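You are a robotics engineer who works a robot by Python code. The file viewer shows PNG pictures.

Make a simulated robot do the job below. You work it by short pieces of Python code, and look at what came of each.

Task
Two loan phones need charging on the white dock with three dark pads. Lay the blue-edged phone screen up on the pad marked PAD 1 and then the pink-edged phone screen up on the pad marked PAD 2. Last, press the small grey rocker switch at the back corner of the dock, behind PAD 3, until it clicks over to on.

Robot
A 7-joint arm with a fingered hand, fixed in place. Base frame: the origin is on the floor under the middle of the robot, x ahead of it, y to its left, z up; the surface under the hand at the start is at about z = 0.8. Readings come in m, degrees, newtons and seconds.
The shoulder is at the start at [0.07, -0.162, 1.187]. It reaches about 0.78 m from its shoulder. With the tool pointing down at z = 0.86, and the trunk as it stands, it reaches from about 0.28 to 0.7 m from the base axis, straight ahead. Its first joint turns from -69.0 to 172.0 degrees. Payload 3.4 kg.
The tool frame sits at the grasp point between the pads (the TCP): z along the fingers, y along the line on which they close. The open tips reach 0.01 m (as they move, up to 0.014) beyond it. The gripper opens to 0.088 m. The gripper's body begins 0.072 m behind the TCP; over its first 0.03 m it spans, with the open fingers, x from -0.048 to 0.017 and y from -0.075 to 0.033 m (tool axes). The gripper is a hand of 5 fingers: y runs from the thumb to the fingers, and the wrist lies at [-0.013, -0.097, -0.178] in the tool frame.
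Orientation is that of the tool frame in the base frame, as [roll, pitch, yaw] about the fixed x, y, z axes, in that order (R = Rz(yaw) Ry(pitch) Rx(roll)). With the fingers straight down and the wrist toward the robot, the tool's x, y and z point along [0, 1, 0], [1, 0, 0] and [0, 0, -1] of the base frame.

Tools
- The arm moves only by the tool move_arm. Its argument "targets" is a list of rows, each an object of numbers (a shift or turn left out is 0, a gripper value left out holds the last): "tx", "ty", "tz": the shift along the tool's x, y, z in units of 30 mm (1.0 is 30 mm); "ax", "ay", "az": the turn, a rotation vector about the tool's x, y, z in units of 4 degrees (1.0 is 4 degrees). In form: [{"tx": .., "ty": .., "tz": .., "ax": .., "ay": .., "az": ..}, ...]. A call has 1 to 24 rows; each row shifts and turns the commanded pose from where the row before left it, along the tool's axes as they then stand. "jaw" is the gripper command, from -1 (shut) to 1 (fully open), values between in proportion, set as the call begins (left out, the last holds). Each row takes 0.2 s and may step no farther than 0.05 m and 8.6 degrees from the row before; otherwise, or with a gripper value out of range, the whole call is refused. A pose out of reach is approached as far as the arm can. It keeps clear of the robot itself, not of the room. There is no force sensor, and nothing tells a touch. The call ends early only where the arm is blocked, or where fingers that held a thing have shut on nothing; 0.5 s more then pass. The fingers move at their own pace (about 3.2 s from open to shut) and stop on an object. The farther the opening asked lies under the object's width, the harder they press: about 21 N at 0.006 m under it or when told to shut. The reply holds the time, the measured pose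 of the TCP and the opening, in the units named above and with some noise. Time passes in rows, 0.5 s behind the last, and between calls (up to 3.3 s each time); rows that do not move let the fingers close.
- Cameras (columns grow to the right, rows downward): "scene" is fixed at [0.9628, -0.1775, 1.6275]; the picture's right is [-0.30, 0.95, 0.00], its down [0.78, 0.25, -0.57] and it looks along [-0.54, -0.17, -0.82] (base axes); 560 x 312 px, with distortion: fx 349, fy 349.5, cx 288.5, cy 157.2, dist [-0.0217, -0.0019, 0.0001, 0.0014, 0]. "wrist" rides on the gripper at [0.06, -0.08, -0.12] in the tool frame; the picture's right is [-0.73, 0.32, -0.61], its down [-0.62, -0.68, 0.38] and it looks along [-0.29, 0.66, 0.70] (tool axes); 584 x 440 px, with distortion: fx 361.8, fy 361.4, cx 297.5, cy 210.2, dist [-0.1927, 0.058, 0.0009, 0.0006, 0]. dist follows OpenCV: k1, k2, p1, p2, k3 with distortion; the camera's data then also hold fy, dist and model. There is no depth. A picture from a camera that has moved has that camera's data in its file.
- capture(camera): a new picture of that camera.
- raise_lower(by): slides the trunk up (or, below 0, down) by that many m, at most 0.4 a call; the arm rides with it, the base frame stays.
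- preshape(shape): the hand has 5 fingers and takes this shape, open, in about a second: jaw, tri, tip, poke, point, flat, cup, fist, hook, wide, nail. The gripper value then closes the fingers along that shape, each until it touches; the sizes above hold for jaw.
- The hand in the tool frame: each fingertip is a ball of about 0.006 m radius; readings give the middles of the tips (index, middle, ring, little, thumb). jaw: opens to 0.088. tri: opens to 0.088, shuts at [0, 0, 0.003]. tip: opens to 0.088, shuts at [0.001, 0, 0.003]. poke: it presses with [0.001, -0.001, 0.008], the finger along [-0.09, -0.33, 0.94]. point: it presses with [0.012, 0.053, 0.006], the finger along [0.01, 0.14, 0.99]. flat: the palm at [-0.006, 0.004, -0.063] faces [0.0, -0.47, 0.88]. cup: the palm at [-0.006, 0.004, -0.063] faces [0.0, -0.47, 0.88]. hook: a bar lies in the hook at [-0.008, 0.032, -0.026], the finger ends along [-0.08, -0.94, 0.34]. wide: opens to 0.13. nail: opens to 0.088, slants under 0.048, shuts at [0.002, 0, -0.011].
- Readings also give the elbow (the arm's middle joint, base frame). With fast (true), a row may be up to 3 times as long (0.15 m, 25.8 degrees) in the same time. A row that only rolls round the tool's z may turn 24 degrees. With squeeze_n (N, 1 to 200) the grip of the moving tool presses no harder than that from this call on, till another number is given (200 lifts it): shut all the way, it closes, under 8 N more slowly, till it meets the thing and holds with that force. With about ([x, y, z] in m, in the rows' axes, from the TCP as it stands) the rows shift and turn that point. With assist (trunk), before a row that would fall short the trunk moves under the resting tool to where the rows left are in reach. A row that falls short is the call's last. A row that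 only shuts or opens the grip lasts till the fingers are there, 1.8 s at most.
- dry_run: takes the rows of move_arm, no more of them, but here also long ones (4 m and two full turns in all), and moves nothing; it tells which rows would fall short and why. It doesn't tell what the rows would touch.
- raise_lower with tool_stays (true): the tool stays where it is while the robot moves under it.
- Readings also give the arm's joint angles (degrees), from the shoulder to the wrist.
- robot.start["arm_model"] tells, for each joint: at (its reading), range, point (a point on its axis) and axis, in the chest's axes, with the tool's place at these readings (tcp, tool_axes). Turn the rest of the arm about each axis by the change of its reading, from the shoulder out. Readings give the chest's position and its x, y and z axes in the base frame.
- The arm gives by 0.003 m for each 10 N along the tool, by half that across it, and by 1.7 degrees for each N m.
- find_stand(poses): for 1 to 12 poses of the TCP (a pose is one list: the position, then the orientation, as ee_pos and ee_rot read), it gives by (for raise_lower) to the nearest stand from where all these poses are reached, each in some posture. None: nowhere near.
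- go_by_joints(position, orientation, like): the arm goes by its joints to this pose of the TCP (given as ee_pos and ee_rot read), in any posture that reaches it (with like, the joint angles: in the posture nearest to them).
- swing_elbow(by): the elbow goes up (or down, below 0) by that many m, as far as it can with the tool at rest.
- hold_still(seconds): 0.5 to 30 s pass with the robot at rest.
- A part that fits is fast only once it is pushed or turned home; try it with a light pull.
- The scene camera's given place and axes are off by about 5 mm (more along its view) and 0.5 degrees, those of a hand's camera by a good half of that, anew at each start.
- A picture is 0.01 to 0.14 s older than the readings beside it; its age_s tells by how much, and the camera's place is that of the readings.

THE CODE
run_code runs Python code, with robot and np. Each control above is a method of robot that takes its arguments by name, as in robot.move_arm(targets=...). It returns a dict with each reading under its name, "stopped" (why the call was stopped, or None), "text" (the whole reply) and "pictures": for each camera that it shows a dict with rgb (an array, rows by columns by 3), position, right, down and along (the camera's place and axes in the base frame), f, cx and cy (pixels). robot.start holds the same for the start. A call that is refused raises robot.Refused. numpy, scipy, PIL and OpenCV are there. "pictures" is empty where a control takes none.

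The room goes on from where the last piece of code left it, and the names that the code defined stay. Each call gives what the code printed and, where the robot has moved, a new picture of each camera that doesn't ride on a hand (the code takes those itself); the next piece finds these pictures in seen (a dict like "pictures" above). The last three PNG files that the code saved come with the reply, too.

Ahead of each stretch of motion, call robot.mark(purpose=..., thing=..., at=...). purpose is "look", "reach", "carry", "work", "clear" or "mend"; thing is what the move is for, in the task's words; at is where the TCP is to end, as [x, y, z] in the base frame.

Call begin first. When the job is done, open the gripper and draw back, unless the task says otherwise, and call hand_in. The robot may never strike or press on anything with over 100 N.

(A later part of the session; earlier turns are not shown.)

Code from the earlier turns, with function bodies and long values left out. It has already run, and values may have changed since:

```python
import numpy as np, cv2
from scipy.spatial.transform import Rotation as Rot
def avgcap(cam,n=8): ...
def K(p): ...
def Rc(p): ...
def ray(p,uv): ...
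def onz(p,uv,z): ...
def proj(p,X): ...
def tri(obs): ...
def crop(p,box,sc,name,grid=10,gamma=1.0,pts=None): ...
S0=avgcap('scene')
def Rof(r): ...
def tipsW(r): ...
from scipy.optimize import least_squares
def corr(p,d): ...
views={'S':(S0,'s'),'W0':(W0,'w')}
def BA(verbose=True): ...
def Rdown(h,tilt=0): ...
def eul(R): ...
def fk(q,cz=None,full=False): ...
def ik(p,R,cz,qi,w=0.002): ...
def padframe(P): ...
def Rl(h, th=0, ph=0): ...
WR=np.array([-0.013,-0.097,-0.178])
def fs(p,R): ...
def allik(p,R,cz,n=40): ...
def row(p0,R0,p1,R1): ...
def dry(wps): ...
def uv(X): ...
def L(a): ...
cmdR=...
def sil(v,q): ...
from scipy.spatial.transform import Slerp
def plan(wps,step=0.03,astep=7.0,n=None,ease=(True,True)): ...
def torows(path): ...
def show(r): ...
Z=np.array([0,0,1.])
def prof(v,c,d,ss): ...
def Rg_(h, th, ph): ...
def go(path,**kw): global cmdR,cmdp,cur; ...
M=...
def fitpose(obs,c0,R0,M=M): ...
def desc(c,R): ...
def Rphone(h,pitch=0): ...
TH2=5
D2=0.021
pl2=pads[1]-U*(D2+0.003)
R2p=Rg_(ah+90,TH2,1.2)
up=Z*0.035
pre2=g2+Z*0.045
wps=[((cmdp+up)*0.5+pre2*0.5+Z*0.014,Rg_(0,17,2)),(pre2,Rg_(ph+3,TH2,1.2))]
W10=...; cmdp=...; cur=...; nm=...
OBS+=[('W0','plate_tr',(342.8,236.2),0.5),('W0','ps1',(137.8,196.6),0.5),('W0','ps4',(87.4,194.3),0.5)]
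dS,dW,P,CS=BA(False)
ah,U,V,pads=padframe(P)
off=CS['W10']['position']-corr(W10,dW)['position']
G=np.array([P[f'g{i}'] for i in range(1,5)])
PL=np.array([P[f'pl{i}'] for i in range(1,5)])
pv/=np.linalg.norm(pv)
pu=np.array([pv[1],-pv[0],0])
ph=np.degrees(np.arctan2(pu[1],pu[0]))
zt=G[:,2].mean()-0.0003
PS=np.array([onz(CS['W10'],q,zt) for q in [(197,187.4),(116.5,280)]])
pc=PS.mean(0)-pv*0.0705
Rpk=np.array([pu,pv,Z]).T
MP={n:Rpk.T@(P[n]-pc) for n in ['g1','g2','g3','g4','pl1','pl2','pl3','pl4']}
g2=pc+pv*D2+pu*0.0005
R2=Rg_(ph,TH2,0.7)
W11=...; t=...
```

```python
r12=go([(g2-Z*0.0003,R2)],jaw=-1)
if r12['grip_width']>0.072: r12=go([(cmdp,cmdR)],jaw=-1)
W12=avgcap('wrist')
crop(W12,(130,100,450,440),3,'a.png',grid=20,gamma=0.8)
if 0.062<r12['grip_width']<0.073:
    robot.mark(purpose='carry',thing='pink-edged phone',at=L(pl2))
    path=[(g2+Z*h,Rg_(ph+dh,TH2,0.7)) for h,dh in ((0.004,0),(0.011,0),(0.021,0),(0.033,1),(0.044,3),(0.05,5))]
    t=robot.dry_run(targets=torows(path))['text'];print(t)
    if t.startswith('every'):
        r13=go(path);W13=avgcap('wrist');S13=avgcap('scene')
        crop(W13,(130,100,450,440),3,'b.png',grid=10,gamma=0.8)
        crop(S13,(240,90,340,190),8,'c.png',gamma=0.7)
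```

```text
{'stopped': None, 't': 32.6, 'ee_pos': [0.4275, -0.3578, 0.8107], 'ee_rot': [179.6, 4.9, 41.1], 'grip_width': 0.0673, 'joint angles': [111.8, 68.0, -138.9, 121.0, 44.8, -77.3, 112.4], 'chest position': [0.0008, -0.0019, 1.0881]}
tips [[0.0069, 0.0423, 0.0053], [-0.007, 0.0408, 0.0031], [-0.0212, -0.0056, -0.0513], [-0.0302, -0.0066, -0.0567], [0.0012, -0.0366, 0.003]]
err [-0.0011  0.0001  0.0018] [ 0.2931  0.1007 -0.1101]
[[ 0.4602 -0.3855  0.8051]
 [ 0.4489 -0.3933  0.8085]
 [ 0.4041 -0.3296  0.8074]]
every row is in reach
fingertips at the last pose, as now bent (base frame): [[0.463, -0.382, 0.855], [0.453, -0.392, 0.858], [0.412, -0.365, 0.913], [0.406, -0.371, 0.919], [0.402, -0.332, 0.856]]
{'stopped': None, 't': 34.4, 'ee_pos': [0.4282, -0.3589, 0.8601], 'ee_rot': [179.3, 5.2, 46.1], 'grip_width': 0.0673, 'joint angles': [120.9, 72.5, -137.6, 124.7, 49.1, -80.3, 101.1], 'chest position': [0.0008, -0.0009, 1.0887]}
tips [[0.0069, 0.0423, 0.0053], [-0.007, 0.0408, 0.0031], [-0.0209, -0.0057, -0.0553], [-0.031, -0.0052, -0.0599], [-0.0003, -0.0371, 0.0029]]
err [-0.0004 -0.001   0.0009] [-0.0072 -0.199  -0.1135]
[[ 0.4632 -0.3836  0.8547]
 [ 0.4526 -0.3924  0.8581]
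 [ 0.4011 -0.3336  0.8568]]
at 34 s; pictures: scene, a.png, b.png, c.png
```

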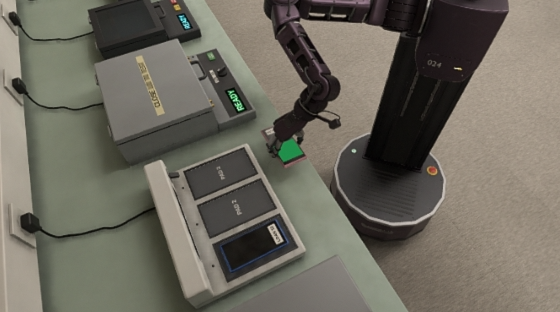

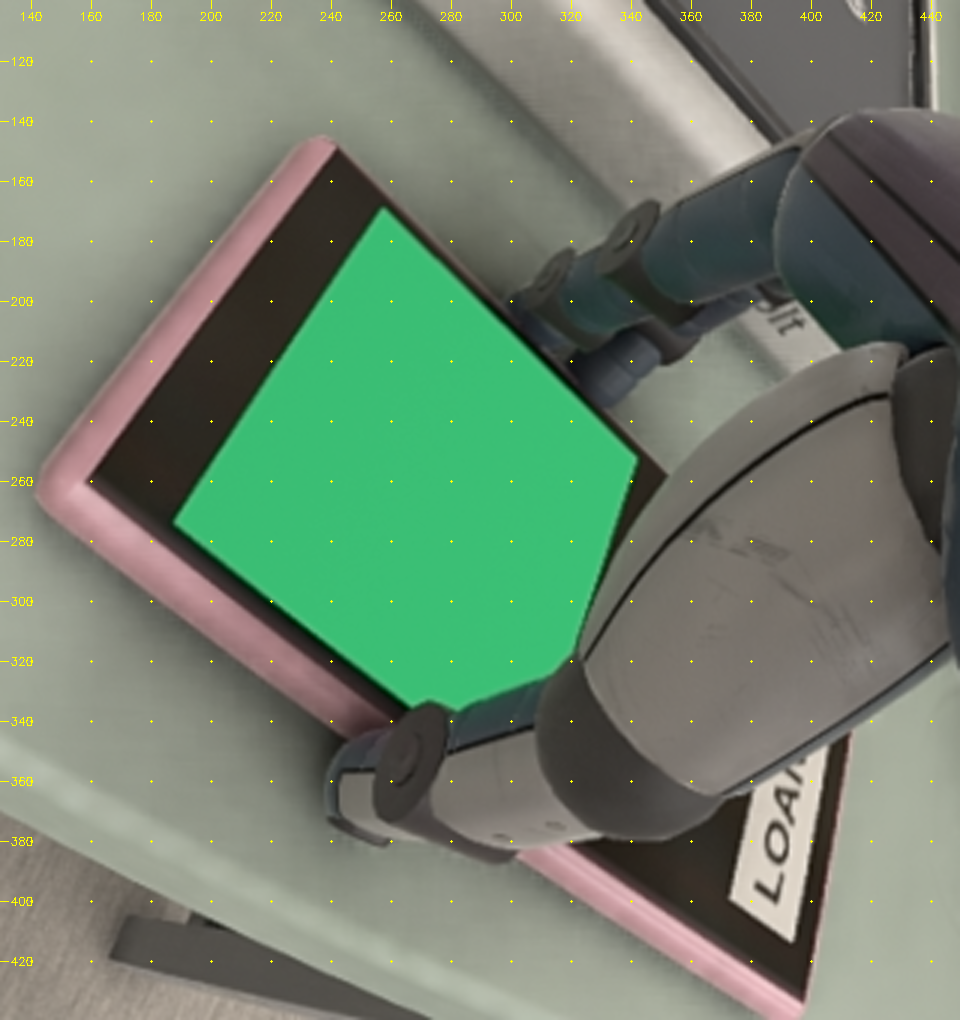

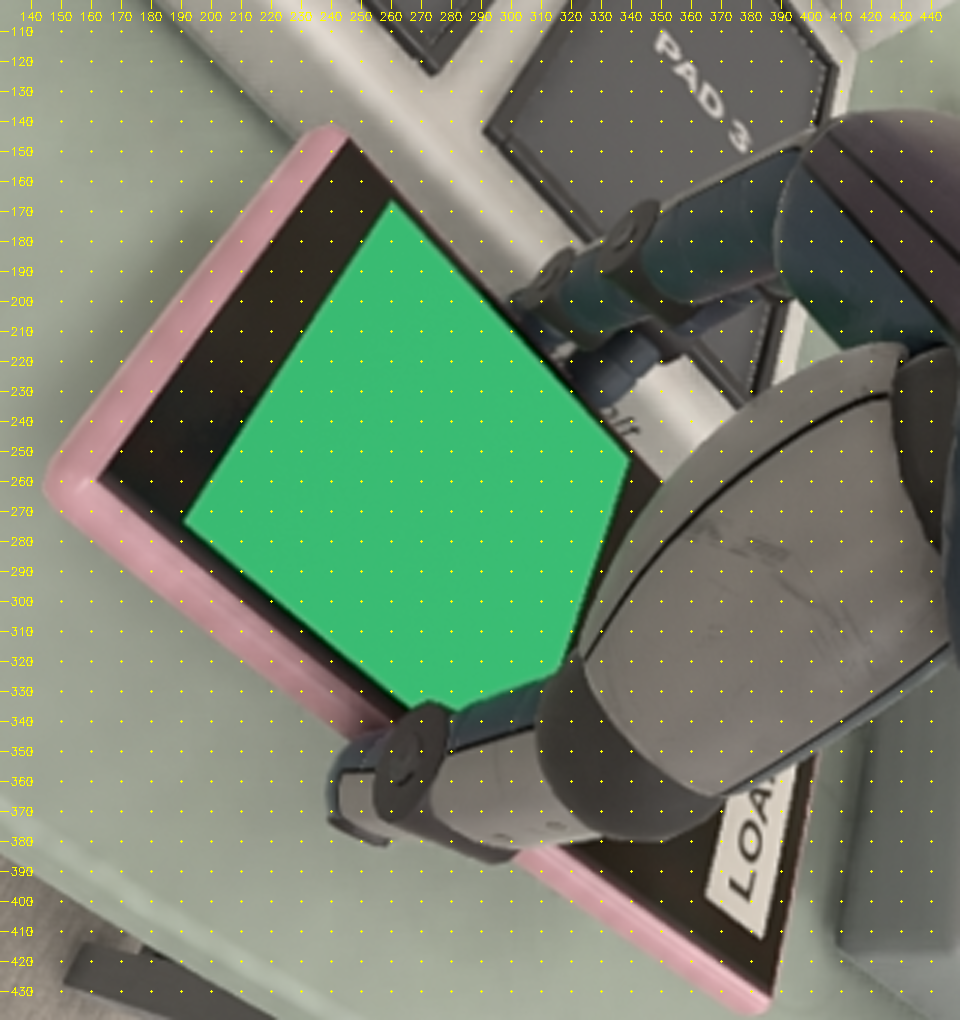

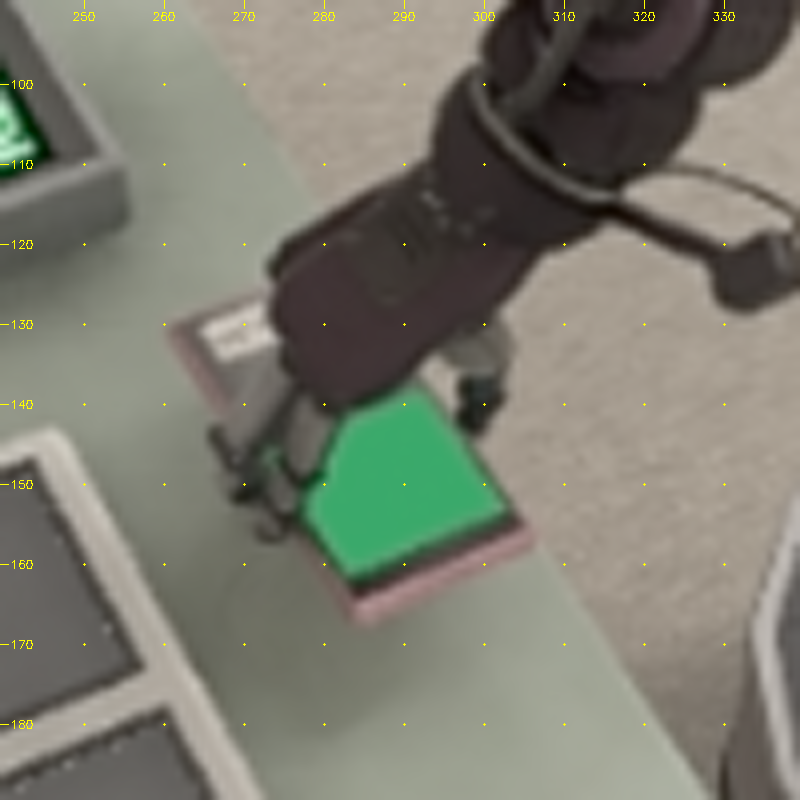

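```python
c13=corr(W13,dW)
cp,Rp13=fitpose([(c13,'g1',(339.8,252.7)),(c13,'g3',(190.5,273.5)),(c13,'g4',(259.8,165.8)),(c13,'ps1',(246,145.7)),(c13,'ps4',(161.7,259.5)),(c13,'ps3',(386.5,431.5)),(c13,'pl2',(383.5,413.3)),(c13,'pl3',(364.3,398.7))],pc+Z*0.05,Rpk,M=MP)
desc(cp,Rp13);print((tipsW(r13)-cp)@Rp13)
tcp2=pads[1]+V*0.0005-U*0.002;tcp2[2]=0.8383
dR=Rphone(ah+90,0.3)@Rp13.T
pf=tcp2+dR@(cmdp-cp);Rf=dR@cmdR;print(pf,uv(pf),eul(Rf),np.linalg.norm(pf+Rf@WR-[.0693,-.1604,1.088]))
robot.mark(purpose='carry',thing='pink-edged phone',at=L(pf))
sl=Slerp([0,1],Rot.from_matrix([cmdR,Rf]))
def mid(s,z,sr): p=cmdp*(1-s)+pf*s;p[2]=z;return (p,sl(sr).as_matrix())
wps=[mid(0.12,0.877,0.17),mid(0.55,0.892,0.62),(pf+Z*0.032,Rf)]
path=plan(wps,step=0.02,astep=6.8);t=robot.dry_run(targets=torows(path+[(pf,Rf)]))['text'];print(len(path),t)
for p_,R_ in path:
    Rq=R_@cmdR.T;print(uv(p_),[uv(p_+Rq@(cp+Rp13@[s_*.0355,-.0745,-.0085]-cmdp)) for s_ in(1,-1)])
if t.startswith('every'):
    r14=go(path);W14=avgcap('wrist');S14=avgcap('scene')
    nm=['p1_fl','p1_fr','p2_fl','p2_fr','p3_fl','p1_bl','led2','p2_br']
    pp=proj(corr(W14,dW),[P[n] for n in nm])
    for n,q in zip(nm,pp): print(n,q)
    crop(W14,(30,40,430,440),3,'a.png',grid=10,gamma=0.7,pts=pp)
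    crop(S14,(180,150,310,290),7,'b.png',gamma=0.7)
```

```text
res [ 0.4  0.9 -0.3  0.2  0.1 -0.2 -0.6 -0.2  0.4 -0.3 -0.6 -0.6  0.6  0.1
  0.   0.1]
centre [ 0.417  -0.3736  0.857 ] heading -44.24770861137137 pitch 3.7950915760978363 roll -0.07720310286697231
bottom corners [[ 0.4947 -0.3447  0.8534]
 [ 0.3909 -0.4512  0.8435]
 [ 0.3401 -0.4017  0.8436]
 [ 0.4438 -0.2952  0.8535]]
[[ 0.0401  0.0248 -0.0039]
 [ 0.0386  0.0115  0.0005]
 [-0.0086  0.0065  0.0597]
 [-0.0081 -0.0028  0.0658]
 [-0.0393  0.0175 -0.0014]]
[ 0.6082 -0.4152  0.8393] [-0.0217 -0.1174  0.8393] [np.float64(179.23397314217564), np.float64(8.495006452457622), np.float64(135.0463388527391)] 0.5620022609468545
15 every row is in reach
fingertips at the last pose, as now bent (base frame): [[0.633, -0.381, 0.834], [0.642, -0.391, 0.838], [0.613, -0.428, 0.897], [0.619, -0.435, 0.904], [0.582, -0.442, 0.836]]
[-0.1856 -0.2027  0.8629] [array([-0.1417, -0.2933,  0.8474]), array([-0.2126, -0.2978,  0.8474])]
[-0.1788 -0.1992  0.8701] [array([-0.1267, -0.2854,  0.855 ]), array([-0.1968, -0.2964,  0.8548])]
[-0.1696 -0.1944  0.8767] [array([-0.1077, -0.274 ,  0.8621]), array([-0.1761, -0.293 ,  0.8617])]
[-0.1593 -0.189   0.8807] [array([-0.0886, -0.261 ,  0.8666]), array([-0.1543, -0.2878,  0.866 ])]
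[-0.1482 -0.1833  0.8843] [array([-0.0696, -0.2466,  0.8707]), array([-0.1318, -0.2809,  0.87  ])]
[-0.1365 -0.1771  0.8873] [array([-0.051 , -0.231 ,  0.8742]), array([-0.1088, -0.2723,  0.8735])]
[-0.1242 -0.1707  0.8897] [array([-0.033 , -0.2144,  0.8772]), array([-0.0856, -0.2621,  0.8763])]
[-0.1114 -0.1641  0.8913] [array([-0.0157, -0.197 ,  0.8792]), array([-0.0625, -0.2504,  0.8784])]
[-0.0983 -0.1573  0.892 ] [array([ 0.0005, -0.1789,  0.8803]), array([-0.0397, -0.2374,  0.8795])]
[-0.0848 -0.1503  0.8912] [array([ 0.0159, -0.1603,  0.88  ]), array([-0.0173, -0.2231,  0.8793])]
[-0.0707 -0.1429  0.8887] [array([ 0.0306, -0.1413,  0.8778]), array([ 0.0049, -0.2075,  0.8772])]
[-0.0559 -0.1352  0.8846] [array([ 0.0445, -0.1219,  0.8741]), array([ 0.0266, -0.1906,  0.8736])]
[-0.0406 -0.1273  0.8792] [array([ 0.0577, -0.1025,  0.869 ]), array([ 0.0478, -0.1728,  0.8687])]
[-0.0281 -0.1207  0.8741] [array([ 0.0675, -0.087 ,  0.8641]), array([ 0.0643, -0.1579,  0.864 ])]
[-0.0217 -0.1174  0.8713] [array([ 0.0723, -0.0793,  0.8614]), array([ 0.0723, -0.1503,  0.8614])]
{'stopped': None, 't': 37.9, 'ee_pos': [0.6083, -0.4157, 0.8726], 'ee_rot': [179.3, 8.3, 135.0], 'grip_width': 0.0692, 'joint angles': [89.1, 52.4, -100.0, 40.3, 129.9, -58.5, -71.6], 'chest position': [0.0011, -0.0036, 1.0875]}
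tips [[0.0069, 0.0423, 0.0053], [-0.007, 0.0408, 0.0031], [-0.021, -0.0044, -0.0544], [-0.031, -0.0052, -0.0599], [0.0004, -0.0384, 0.0035]]
err [ 0.0001 -0.0005  0.0013] [0.0728 0.1944 0.0483]
[[ 0.6339 -0.3814  0.8669]
 [ 0.6423 -0.392   0.871 ]
 [ 0.5813 -0.4429  0.8686]]
p1_fl [272.6562  53.913 ]
p1_fr [206.7971 119.035 ]
p2_fl [192.9769 133.6831]
p2_fr [ 57.9754 283.5494]
p3_fl [ 30.1276 318.491 ]
p1_bl [400.1891 213.3885]
led2 [374.7312 396.4668]
p2_br [343.5117 465.7071]
at 38 s; pictures: scene, a.png, b.png
```

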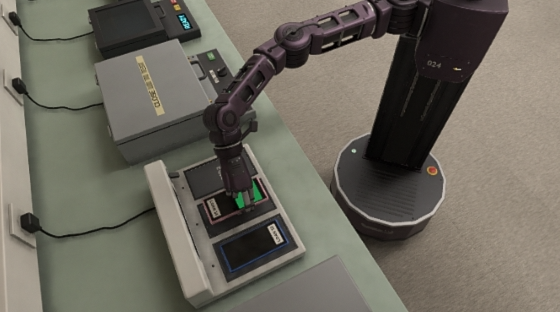

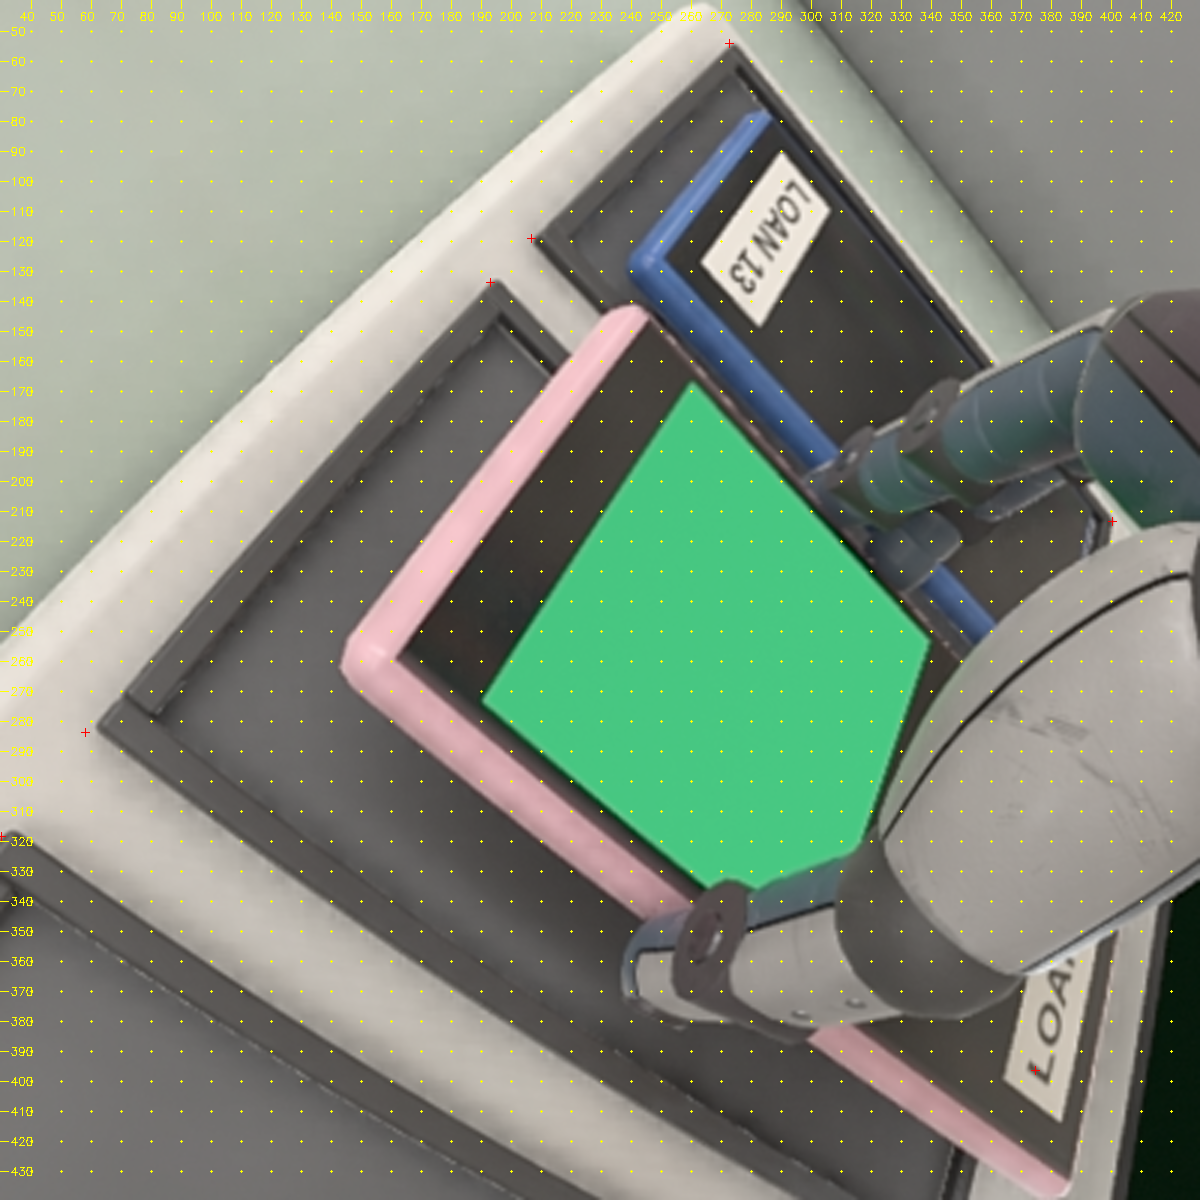

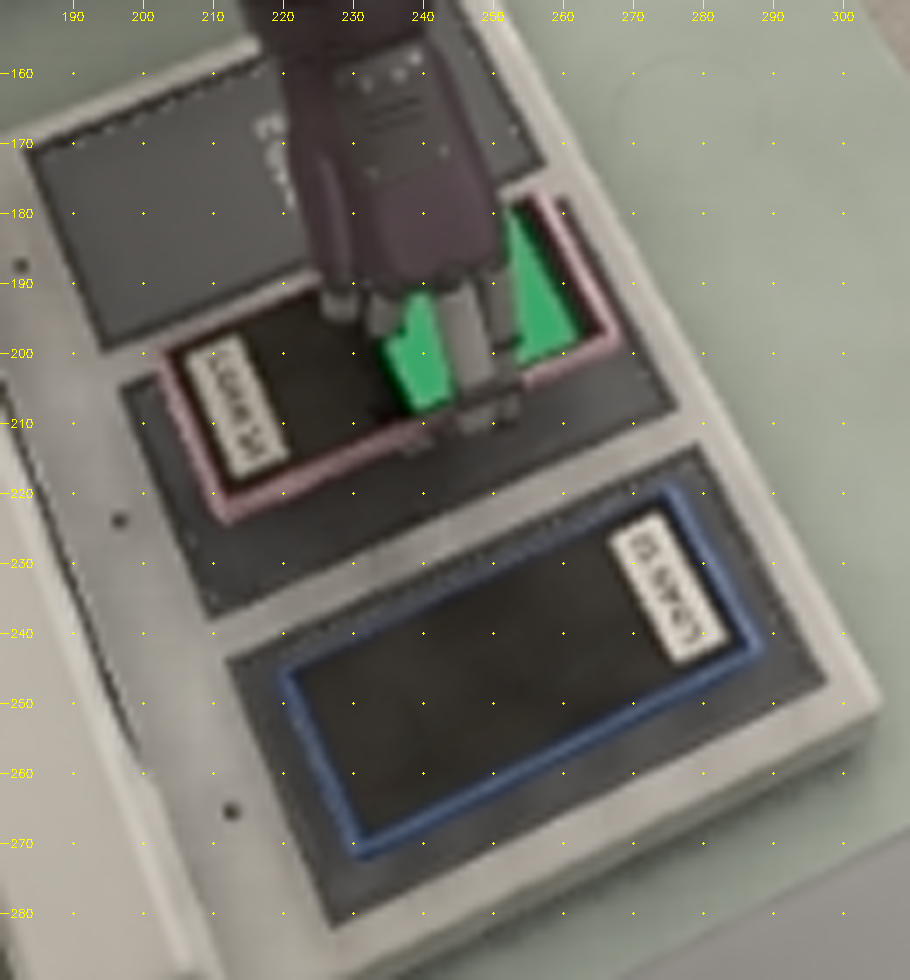

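```python
def camfit(c,obs):
    def res(d): return np.r_[np.concatenate([proj(corr(c,d),P[n])[0]-q for n,q in obs]),d[:3]/0.0012,d[3:]/np.radians(0.15)]
    s=least_squares(res,np.zeros(6),x_scale=1e-3);q=corr(c,s.x);print('cam shift',q['position']-c['position'],np.round(s.fun,1));return q
c14=camfit(corr(W14,dW),[('p1_fl',(273.5,53.8)),('p1_fr',(208,119)),('p2_fl',(194.5,132.5)),('p2_fr',(62,282.5)),('p3_fl',(34,316.3))])
cp14,Rp14=fitpose([(c14,'g1',(339.8,253)),(c14,'g3',(190,273.5)),(c14,'g4',(260.3,166.2)),(c14,'ps1',(246.3,146)),(c14,'ps4',(161.3,259.3)),(c14,'ps3',(386.3,433.5)),(c14,'pl2',(383,414)),(c14,'pl3',(364,399.3))],tcp2+Z*0.03,Rphone(ah+90),M=MP)
desc(cp14,Rp14);e=cp14-pads[1];print(e@U,e@V)
corrv=-(e@V-0.0005)*V-(e@U+0.001)*U
pf2=pf+corrv+Z*0.0003;print(pf2,np.linalg.norm(pf2+Rf@WR-[.0693,-.1604,1.088]))
robot.mark(purpose='carry',thing='pink-edged phone',at=L(pf2))
path=plan([(pf2+Z*0.010,Rf,0.012),(pf2,Rf,0.005)]);t=robot.dry_run(targets=torows(path))['text'];print(len(path),t)
if t.startswith('every') and np.linalg.norm(corrv)<0.005:
    r15=go(path);W15=avgcap('wrist');S15=avgcap('scene')
    pp=proj(corr(W15,dW),[P[n] for n in nm]);print(pp)
    crop(W15,(60,20,440,440),3,'a.png',grid=10,gamma=0.7,pts=pp)
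    crop(S15,(180,150,310,290),7,'b.png',gamma=0.7)
```

```text
cam shift [-0.0012 -0.0004  0.0002] [ 0.1 -0.   0.4 -0.3  0.2  0.7 -0.6 -0.5 -0.1  0.3 -0.5  0.3 -0.9 -0.3
 -0.1  0.3]
res [ 0.6  1.2 -0.3  0.1 -0.1 -0.3 -0.5 -0.2  0.4 -0.3 -0.8 -1.4  0.8  0.5
 -0.   0.4]
centre [ 0.6212 -0.429   0.8687] heading 44.48417279085485 pitch 0.6858539863182267 roll -0.07841819480105879
bottom corners [[ 0.5943 -0.3509  0.861 ]
 [ 0.6987 -0.4572  0.8592]
 [ 0.648  -0.5069  0.8593]
 [ 0.5436 -0.4006  0.8611]]
-0.0025090082662955837 -0.002615642148951628
[ 0.6115 -0.414   0.8396] 0.564014266198301
6 every row is in reach
fingertips at the last pose, as now bent (base frame): [[0.637, -0.38, 0.835], [0.645, -0.39, 0.839], [0.617, -0.426, 0.898], [0.623, -0.434, 0.904], [0.584, -0.441, 0.837]]
{'stopped': None, 't': 39.3, 'ee_pos': [0.6115, -0.4148, 0.8435], 'ee_rot': [179.0, 8.5, 134.7], 'grip_width': 0.0678, 'joint angles': [84.2, 50.2, -97.4, 36.3, 131.3, -56.9, -75.1], 'chest position': [0.0003, -0.0024, 1.0875]}
tips [[0.0069, 0.0423, 0.0053], [-0.0084, 0.0412, 0.0025], [-0.021, -0.0044, -0.0544], [-0.031, -0.0052, -0.0599], [0.0009, -0.0372, 0.0025]]
err [ 0.     -0.0008  0.0039] [-0.1828 -0.0103  0.3424]
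[[ 0.6373 -0.3806  0.838 ]
 [ 0.6468 -0.3919  0.843 ]
 [ 0.5848 -0.4406  0.8403]]
[[295.3336  32.9695]
 [232.027   95.4643]
 [217.9789 110.3366]
 [ 67.0105 278.7273]
 [ 33.4198 321.7541]
 [425.0731 205.7773]
 [410.2684 400.9102]
 [383.2731 478.8382]]
at 39 s; pictures: scene, a.png, b.png
```

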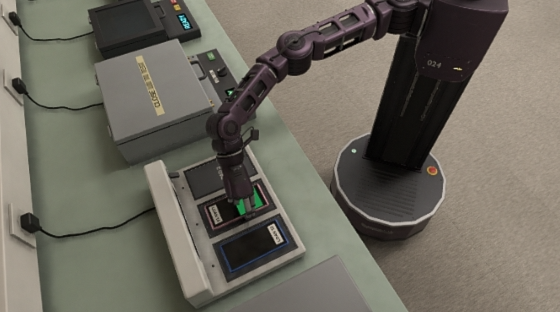

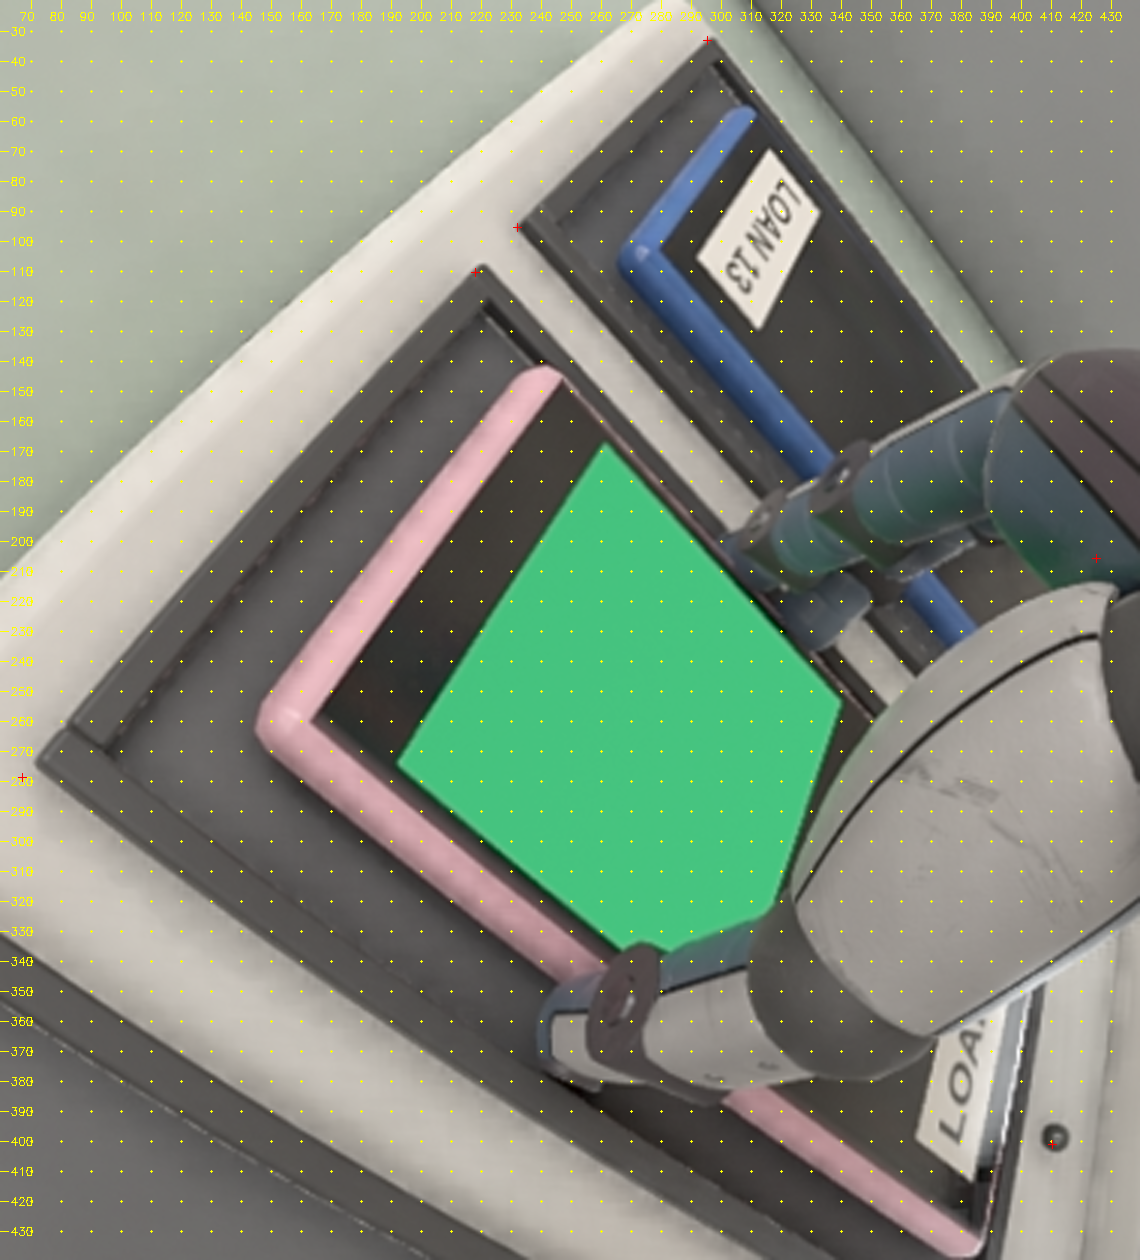

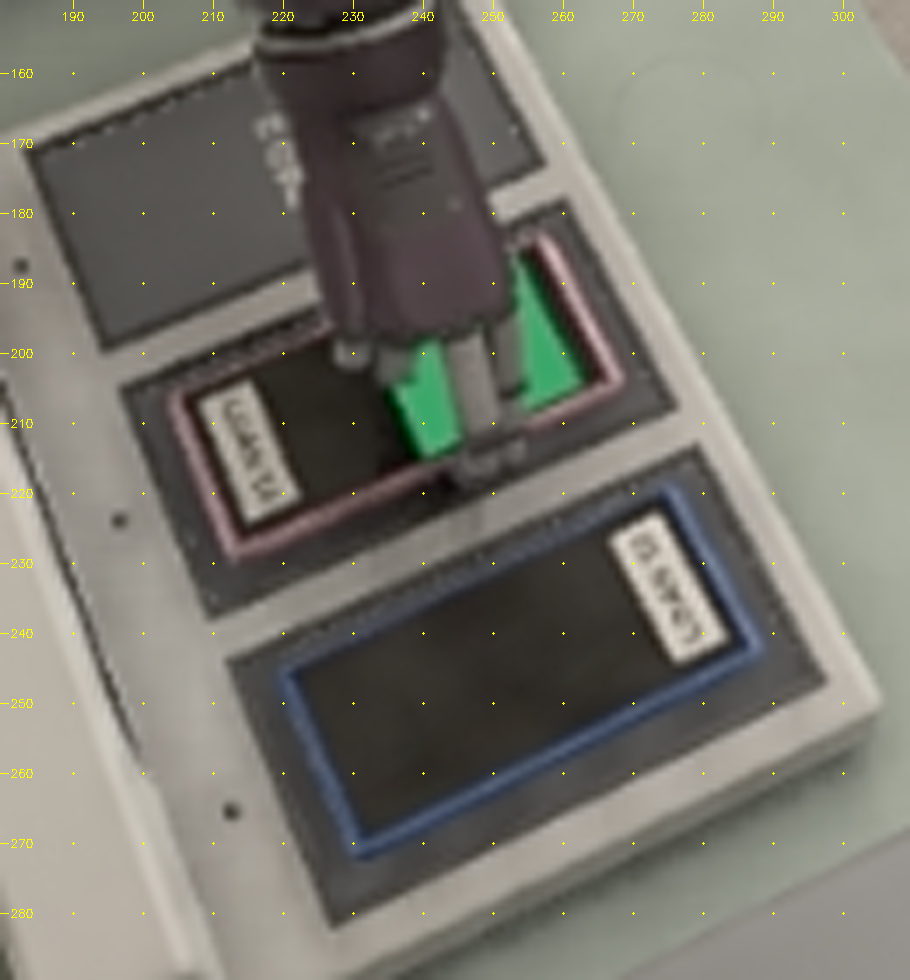

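```python
robot.mark(purpose='clear',thing='pink-edged phone',at=L(pf2+Z*0.06))
r16=go([(pf2+Z*h,Rf) for h in (0.0015,0.0028,0.0038,0.0045,0.0052,0.006,0.008,0.011,0.017,0.028,0.043,0.055,0.06)],jaw=0.9)
W16=avgcap('wrist');S16=avgcap('scene')
pp=proj(corr(W16,dW),[P[n] for n in nm]);print(pp)
crop(W16,(20,60,400,440),3,'a.png',grid=10,gamma=0.7,pts=pp)
crop(S16,(180,150,310,290),7,'b.png',gamma=0.7)
crop(S0,(80,25,270,180),6,'c.png',gamma=0.8)
```

```text
{'stopped': None, 't': 42.1, 'ee_pos': [0.6119, -0.4145, 0.9004], 'ee_rot': [179.2, 8.4, 135.0], 'grip_width': 0.0802, 'joint angles': [93.8, 51.8, -103.2, 39.7, 130.8, -60.8, -70.3], 'chest position': [0.0011, -0.0033, 1.0873]}
tips [[0.0065, 0.0477, 0.0031], [-0.007, 0.0473, 0.003], [-0.021, -0.007, -0.0474], [-0.0306, -0.0073, -0.0512], [-0.0003, -0.0482, 0.0018]]
err [ 0.0004 -0.0005  0.0008] [-0.0272  0.0944  0.0471]
[[ 0.6414 -0.3764  0.897 ]
 [ 0.6505 -0.3862  0.8991]
 [ 0.5783 -0.449   0.898 ]]
[[244.908   73.7195]
 [176.1903 141.8178]
 [162.3926 156.503 ]
 [ 36.1181 296.9088]
 [ 10.7923 327.9258]
 [372.1697 222.9249]
 [338.4277 398.5287]
 [304.2612 462.5129]]
at 42 s; pictures: scene, a.png, b.png, c.png
```

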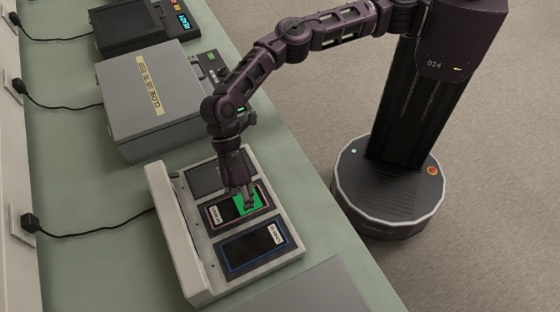

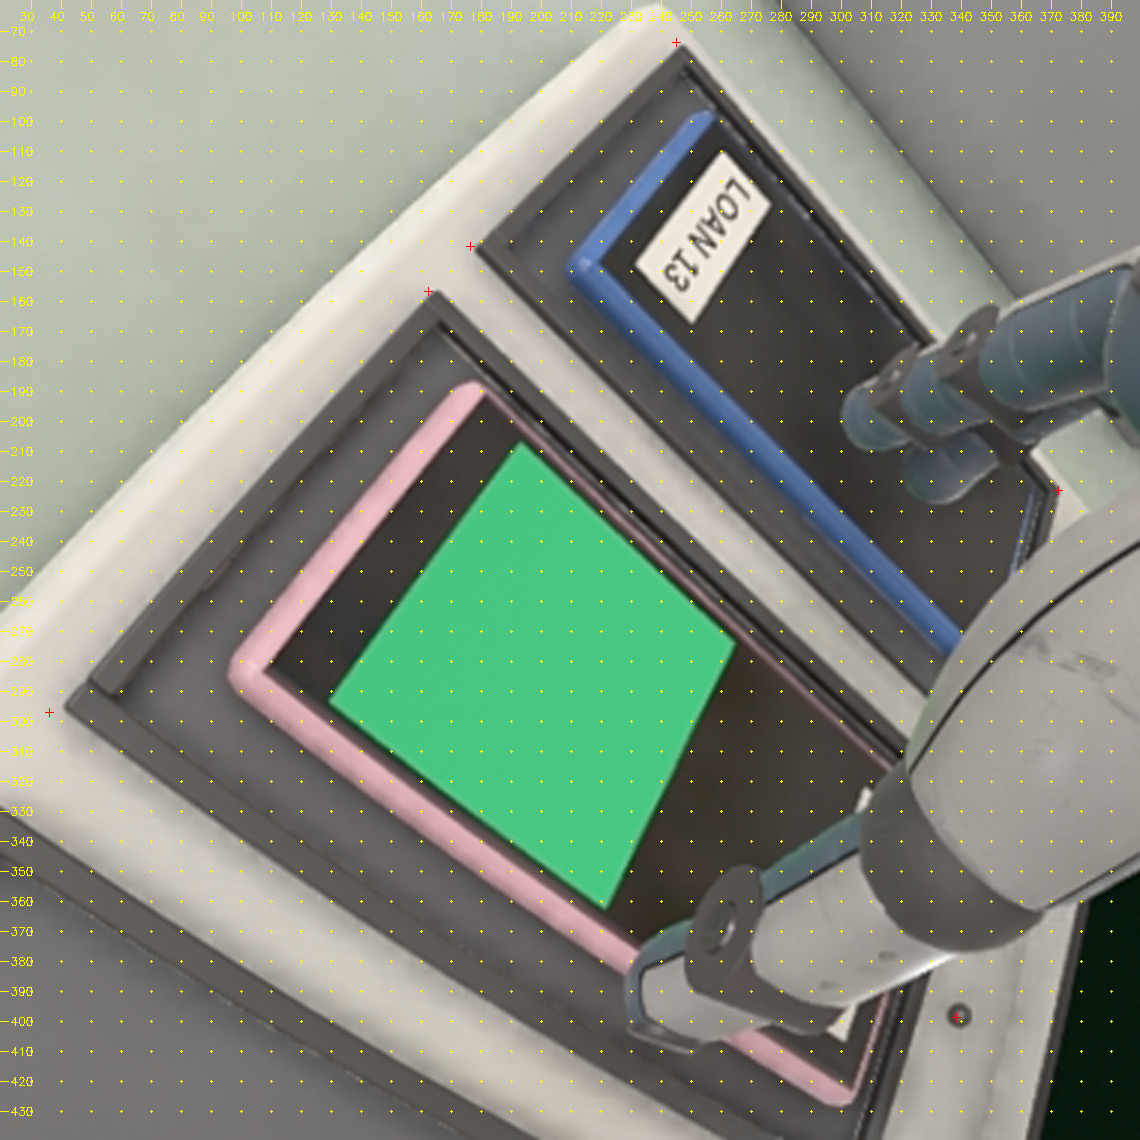

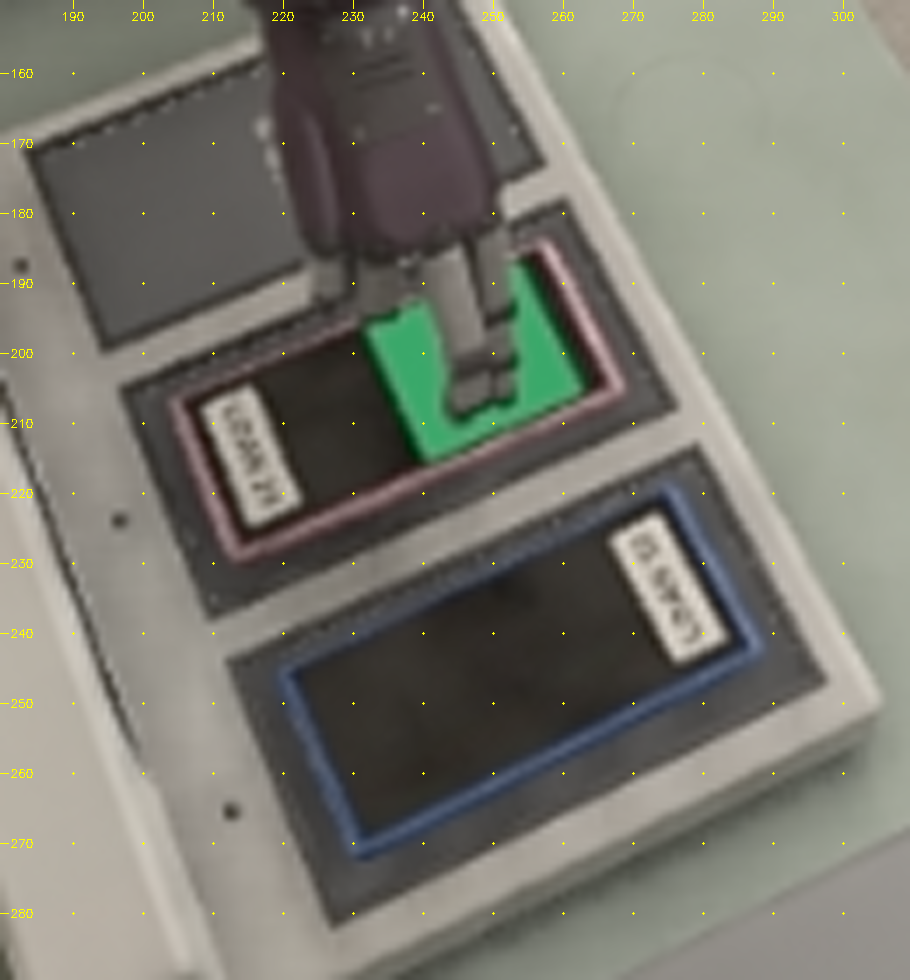

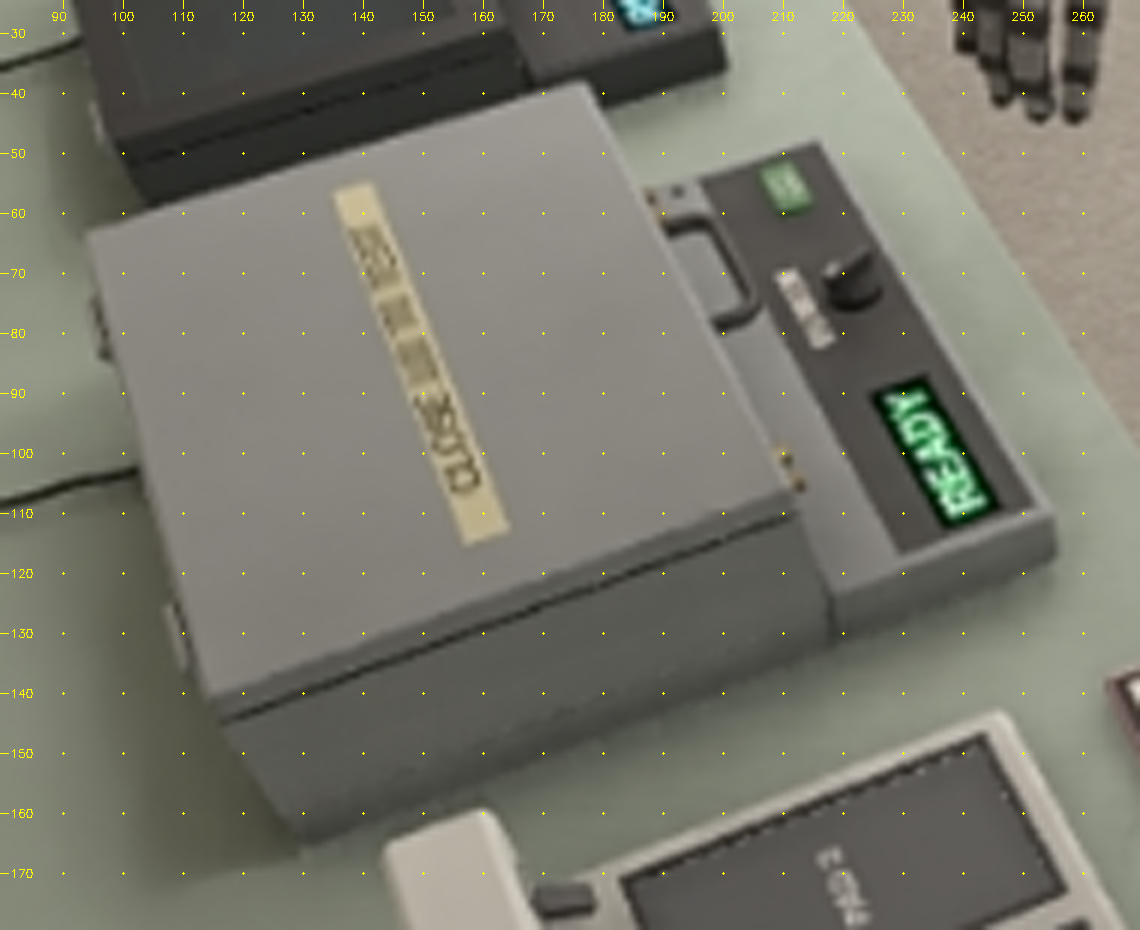

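```python
c16=camfit(corr(W16,dW),[('p1_fl',(247,74.3)),('p1_fr',(178.5,143)),('p2_fl',(165,156)),('p2_fr',(41.3,295.5))])
cp16,Rp16=fitpose([(c16,'g1',(265.3,274)),(c16,'g2',(221.3,363.3)),(c16,'g3',(129.3,293.5)),(c16,'g4',(193,206.5)),(c16,'ps1',(182.5,190)),(c16,'ps4',(109.5,282)),(c16,'ps3',(303,423)),(c16,'pl2',(301.5,407))],tcp2,Rphone(ah+90),M=MP)
desc(cp16,Rp16);e=cp16-pads[1];print(e@U,e@V)
Sc=CS['S']
for q_ in [(130,165),(219,132),(255.5,118)]: print('tester bottom',uv(onz(Sc,q_,0.8005)))
for z in (0.9,0.93,0.95): print(z,uv(onz(Sc,(114,141),z)),uv(onz(Sc,(211,105.5),z)))
for n,(a,b) in {'tip_bl':((408,73.3),(316,234)),'tip_br':((414.5,82.8),(319,241.3))}.items(): X,e=tri([(CS['W10'],a),(CS['W0'],b)]);print(n,uv(X),e)
def onu(c,q,u):
    o,d=ray(c,q);return o+d*(u-(o-pads[0])@U)/(d@U)
for q_ in [(402,65.3),(432.3,45),(444.8,62)]: print('plate',uv(onu(CS['W10'],q_,0.1245)))
print('plate br',uv(onu(CS['W0'],(326.3,244.3),0.1245)))
for q_ in [(408,73.3),(414.5,82.8)]: print('tip bottom',uv(onu(CS['W10'],q_,0.105)))
print('wall foot',uv(onu(CS['W10'],(390,79),0.1245)))
def W(u,v,z): X=pads[0]+U*u+V*v;X[2]=z;return X
robot.mark(purpose='reach',thing='small grey rocker switch',at=L(W(0.07,-0.29,0.875)))
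cur=r17=robot.preshape(shape='point');print(cur['text'])
W17=avgcap('wrist');S17=avgcap('scene')
crop(W17,(200,100,584,440),3,'a.png',grid=20,gamma=0.7,pts=proj(corr(W17,dW),tipsW(cur)))
crop(S17,(185,80,295,230),7,'b.png',gamma=0.6,pts=proj(Sc,tipsW(cur)))
crop(W11,(400,0,510,90),10,'c.png',gamma=0.6)
```

```text
cam shift [-0.0017 -0.0002  0.0003] [-0.3 -0.1  0.3 -1.   0.2  0.6 -0.6  0.4 -0.7  0.1 -1.2  0.  -0.5 -0. ]
res [ 0.1  0.6  0.9  0.   0.4 -0.8  0.8 -0.4 -0.5  0.6 -1.1  0.4 -0.3 -0.9
 -0.1  0.5]
centre [ 0.6255 -0.4271  0.8378] heading 44.02951814748256 pitch 0.40571620472201697 roll -0.7713518140390978
bottom corners [[ 0.5991 -0.3489  0.8294]
 [ 0.7027 -0.456   0.8283]
 [ 0.6517 -0.5053  0.8293]
 [ 0.5481 -0.3982  0.8303]]
-0.000845638062908034 0.001767458550335833
tester bottom [ 0.2205 -0.3901  0.8005]
tester bottom [-0.0498 -0.3874  0.8005]
tester bottom [-0.1716 -0.3881  0.8005]
0.9 [ 0.223  -0.4029  0.9   ] [-0.0498 -0.4055  0.9   ]
0.93 [ 0.2164 -0.3738  0.93  ] [-0.0452 -0.3763  0.93  ]
0.95 [ 0.212  -0.3545  0.95  ] [-0.0421 -0.3569  0.95  ]
tip_bl [ 0.1029 -0.2493  0.8537] [0.0, 0.0]
tip_br [ 0.1046 -0.2623  0.853 ] [0.0005, 0.0005]
plate [ 0.1245 -0.2444  0.8473]
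plate [ 0.1245 -0.2442  0.8867]
plate [ 0.1245 -0.2676  0.8871]
plate br [ 0.1245 -0.2673  0.8479]
tip bottom [ 0.105  -0.25    0.8531]
tip bottom [ 0.105  -0.2628  0.8525]
wall foot [ 0.1245 -0.25    0.8267]
t: 43.7
ee_pos: [0.6119, -0.4144, 0.9]
ee_rot: [179.2, 8.4, 135.0]
grip_width: 0.0002
shape: point
fingertips: [[0.012, 0.056, 0.0001], [-0.0077, -0.0056, -0.0456], [-0.0213, -0.0086, -0.047], [-0.0325, -0.0089, -0.052], [0.0157, 0.0277, -0.0223]]
joint angles: [93.7, 51.8, -103.1, 39.7, 130.8, -60.8, -70.4]
elbow: [0.2814, -0.3861, 1.0958]
trunk travel left (down, up): [-0.573, 0.367]
chest position: [0.0011, -0.0034, 1.0873]
chest axes: [[1.0, 0.0, -0.0009], [0.0, 1.0, 0.0024], [0.0009, -0.0024, 1.0]]
at 44 s; pictures: scene, a.png, b.png, c.png
```

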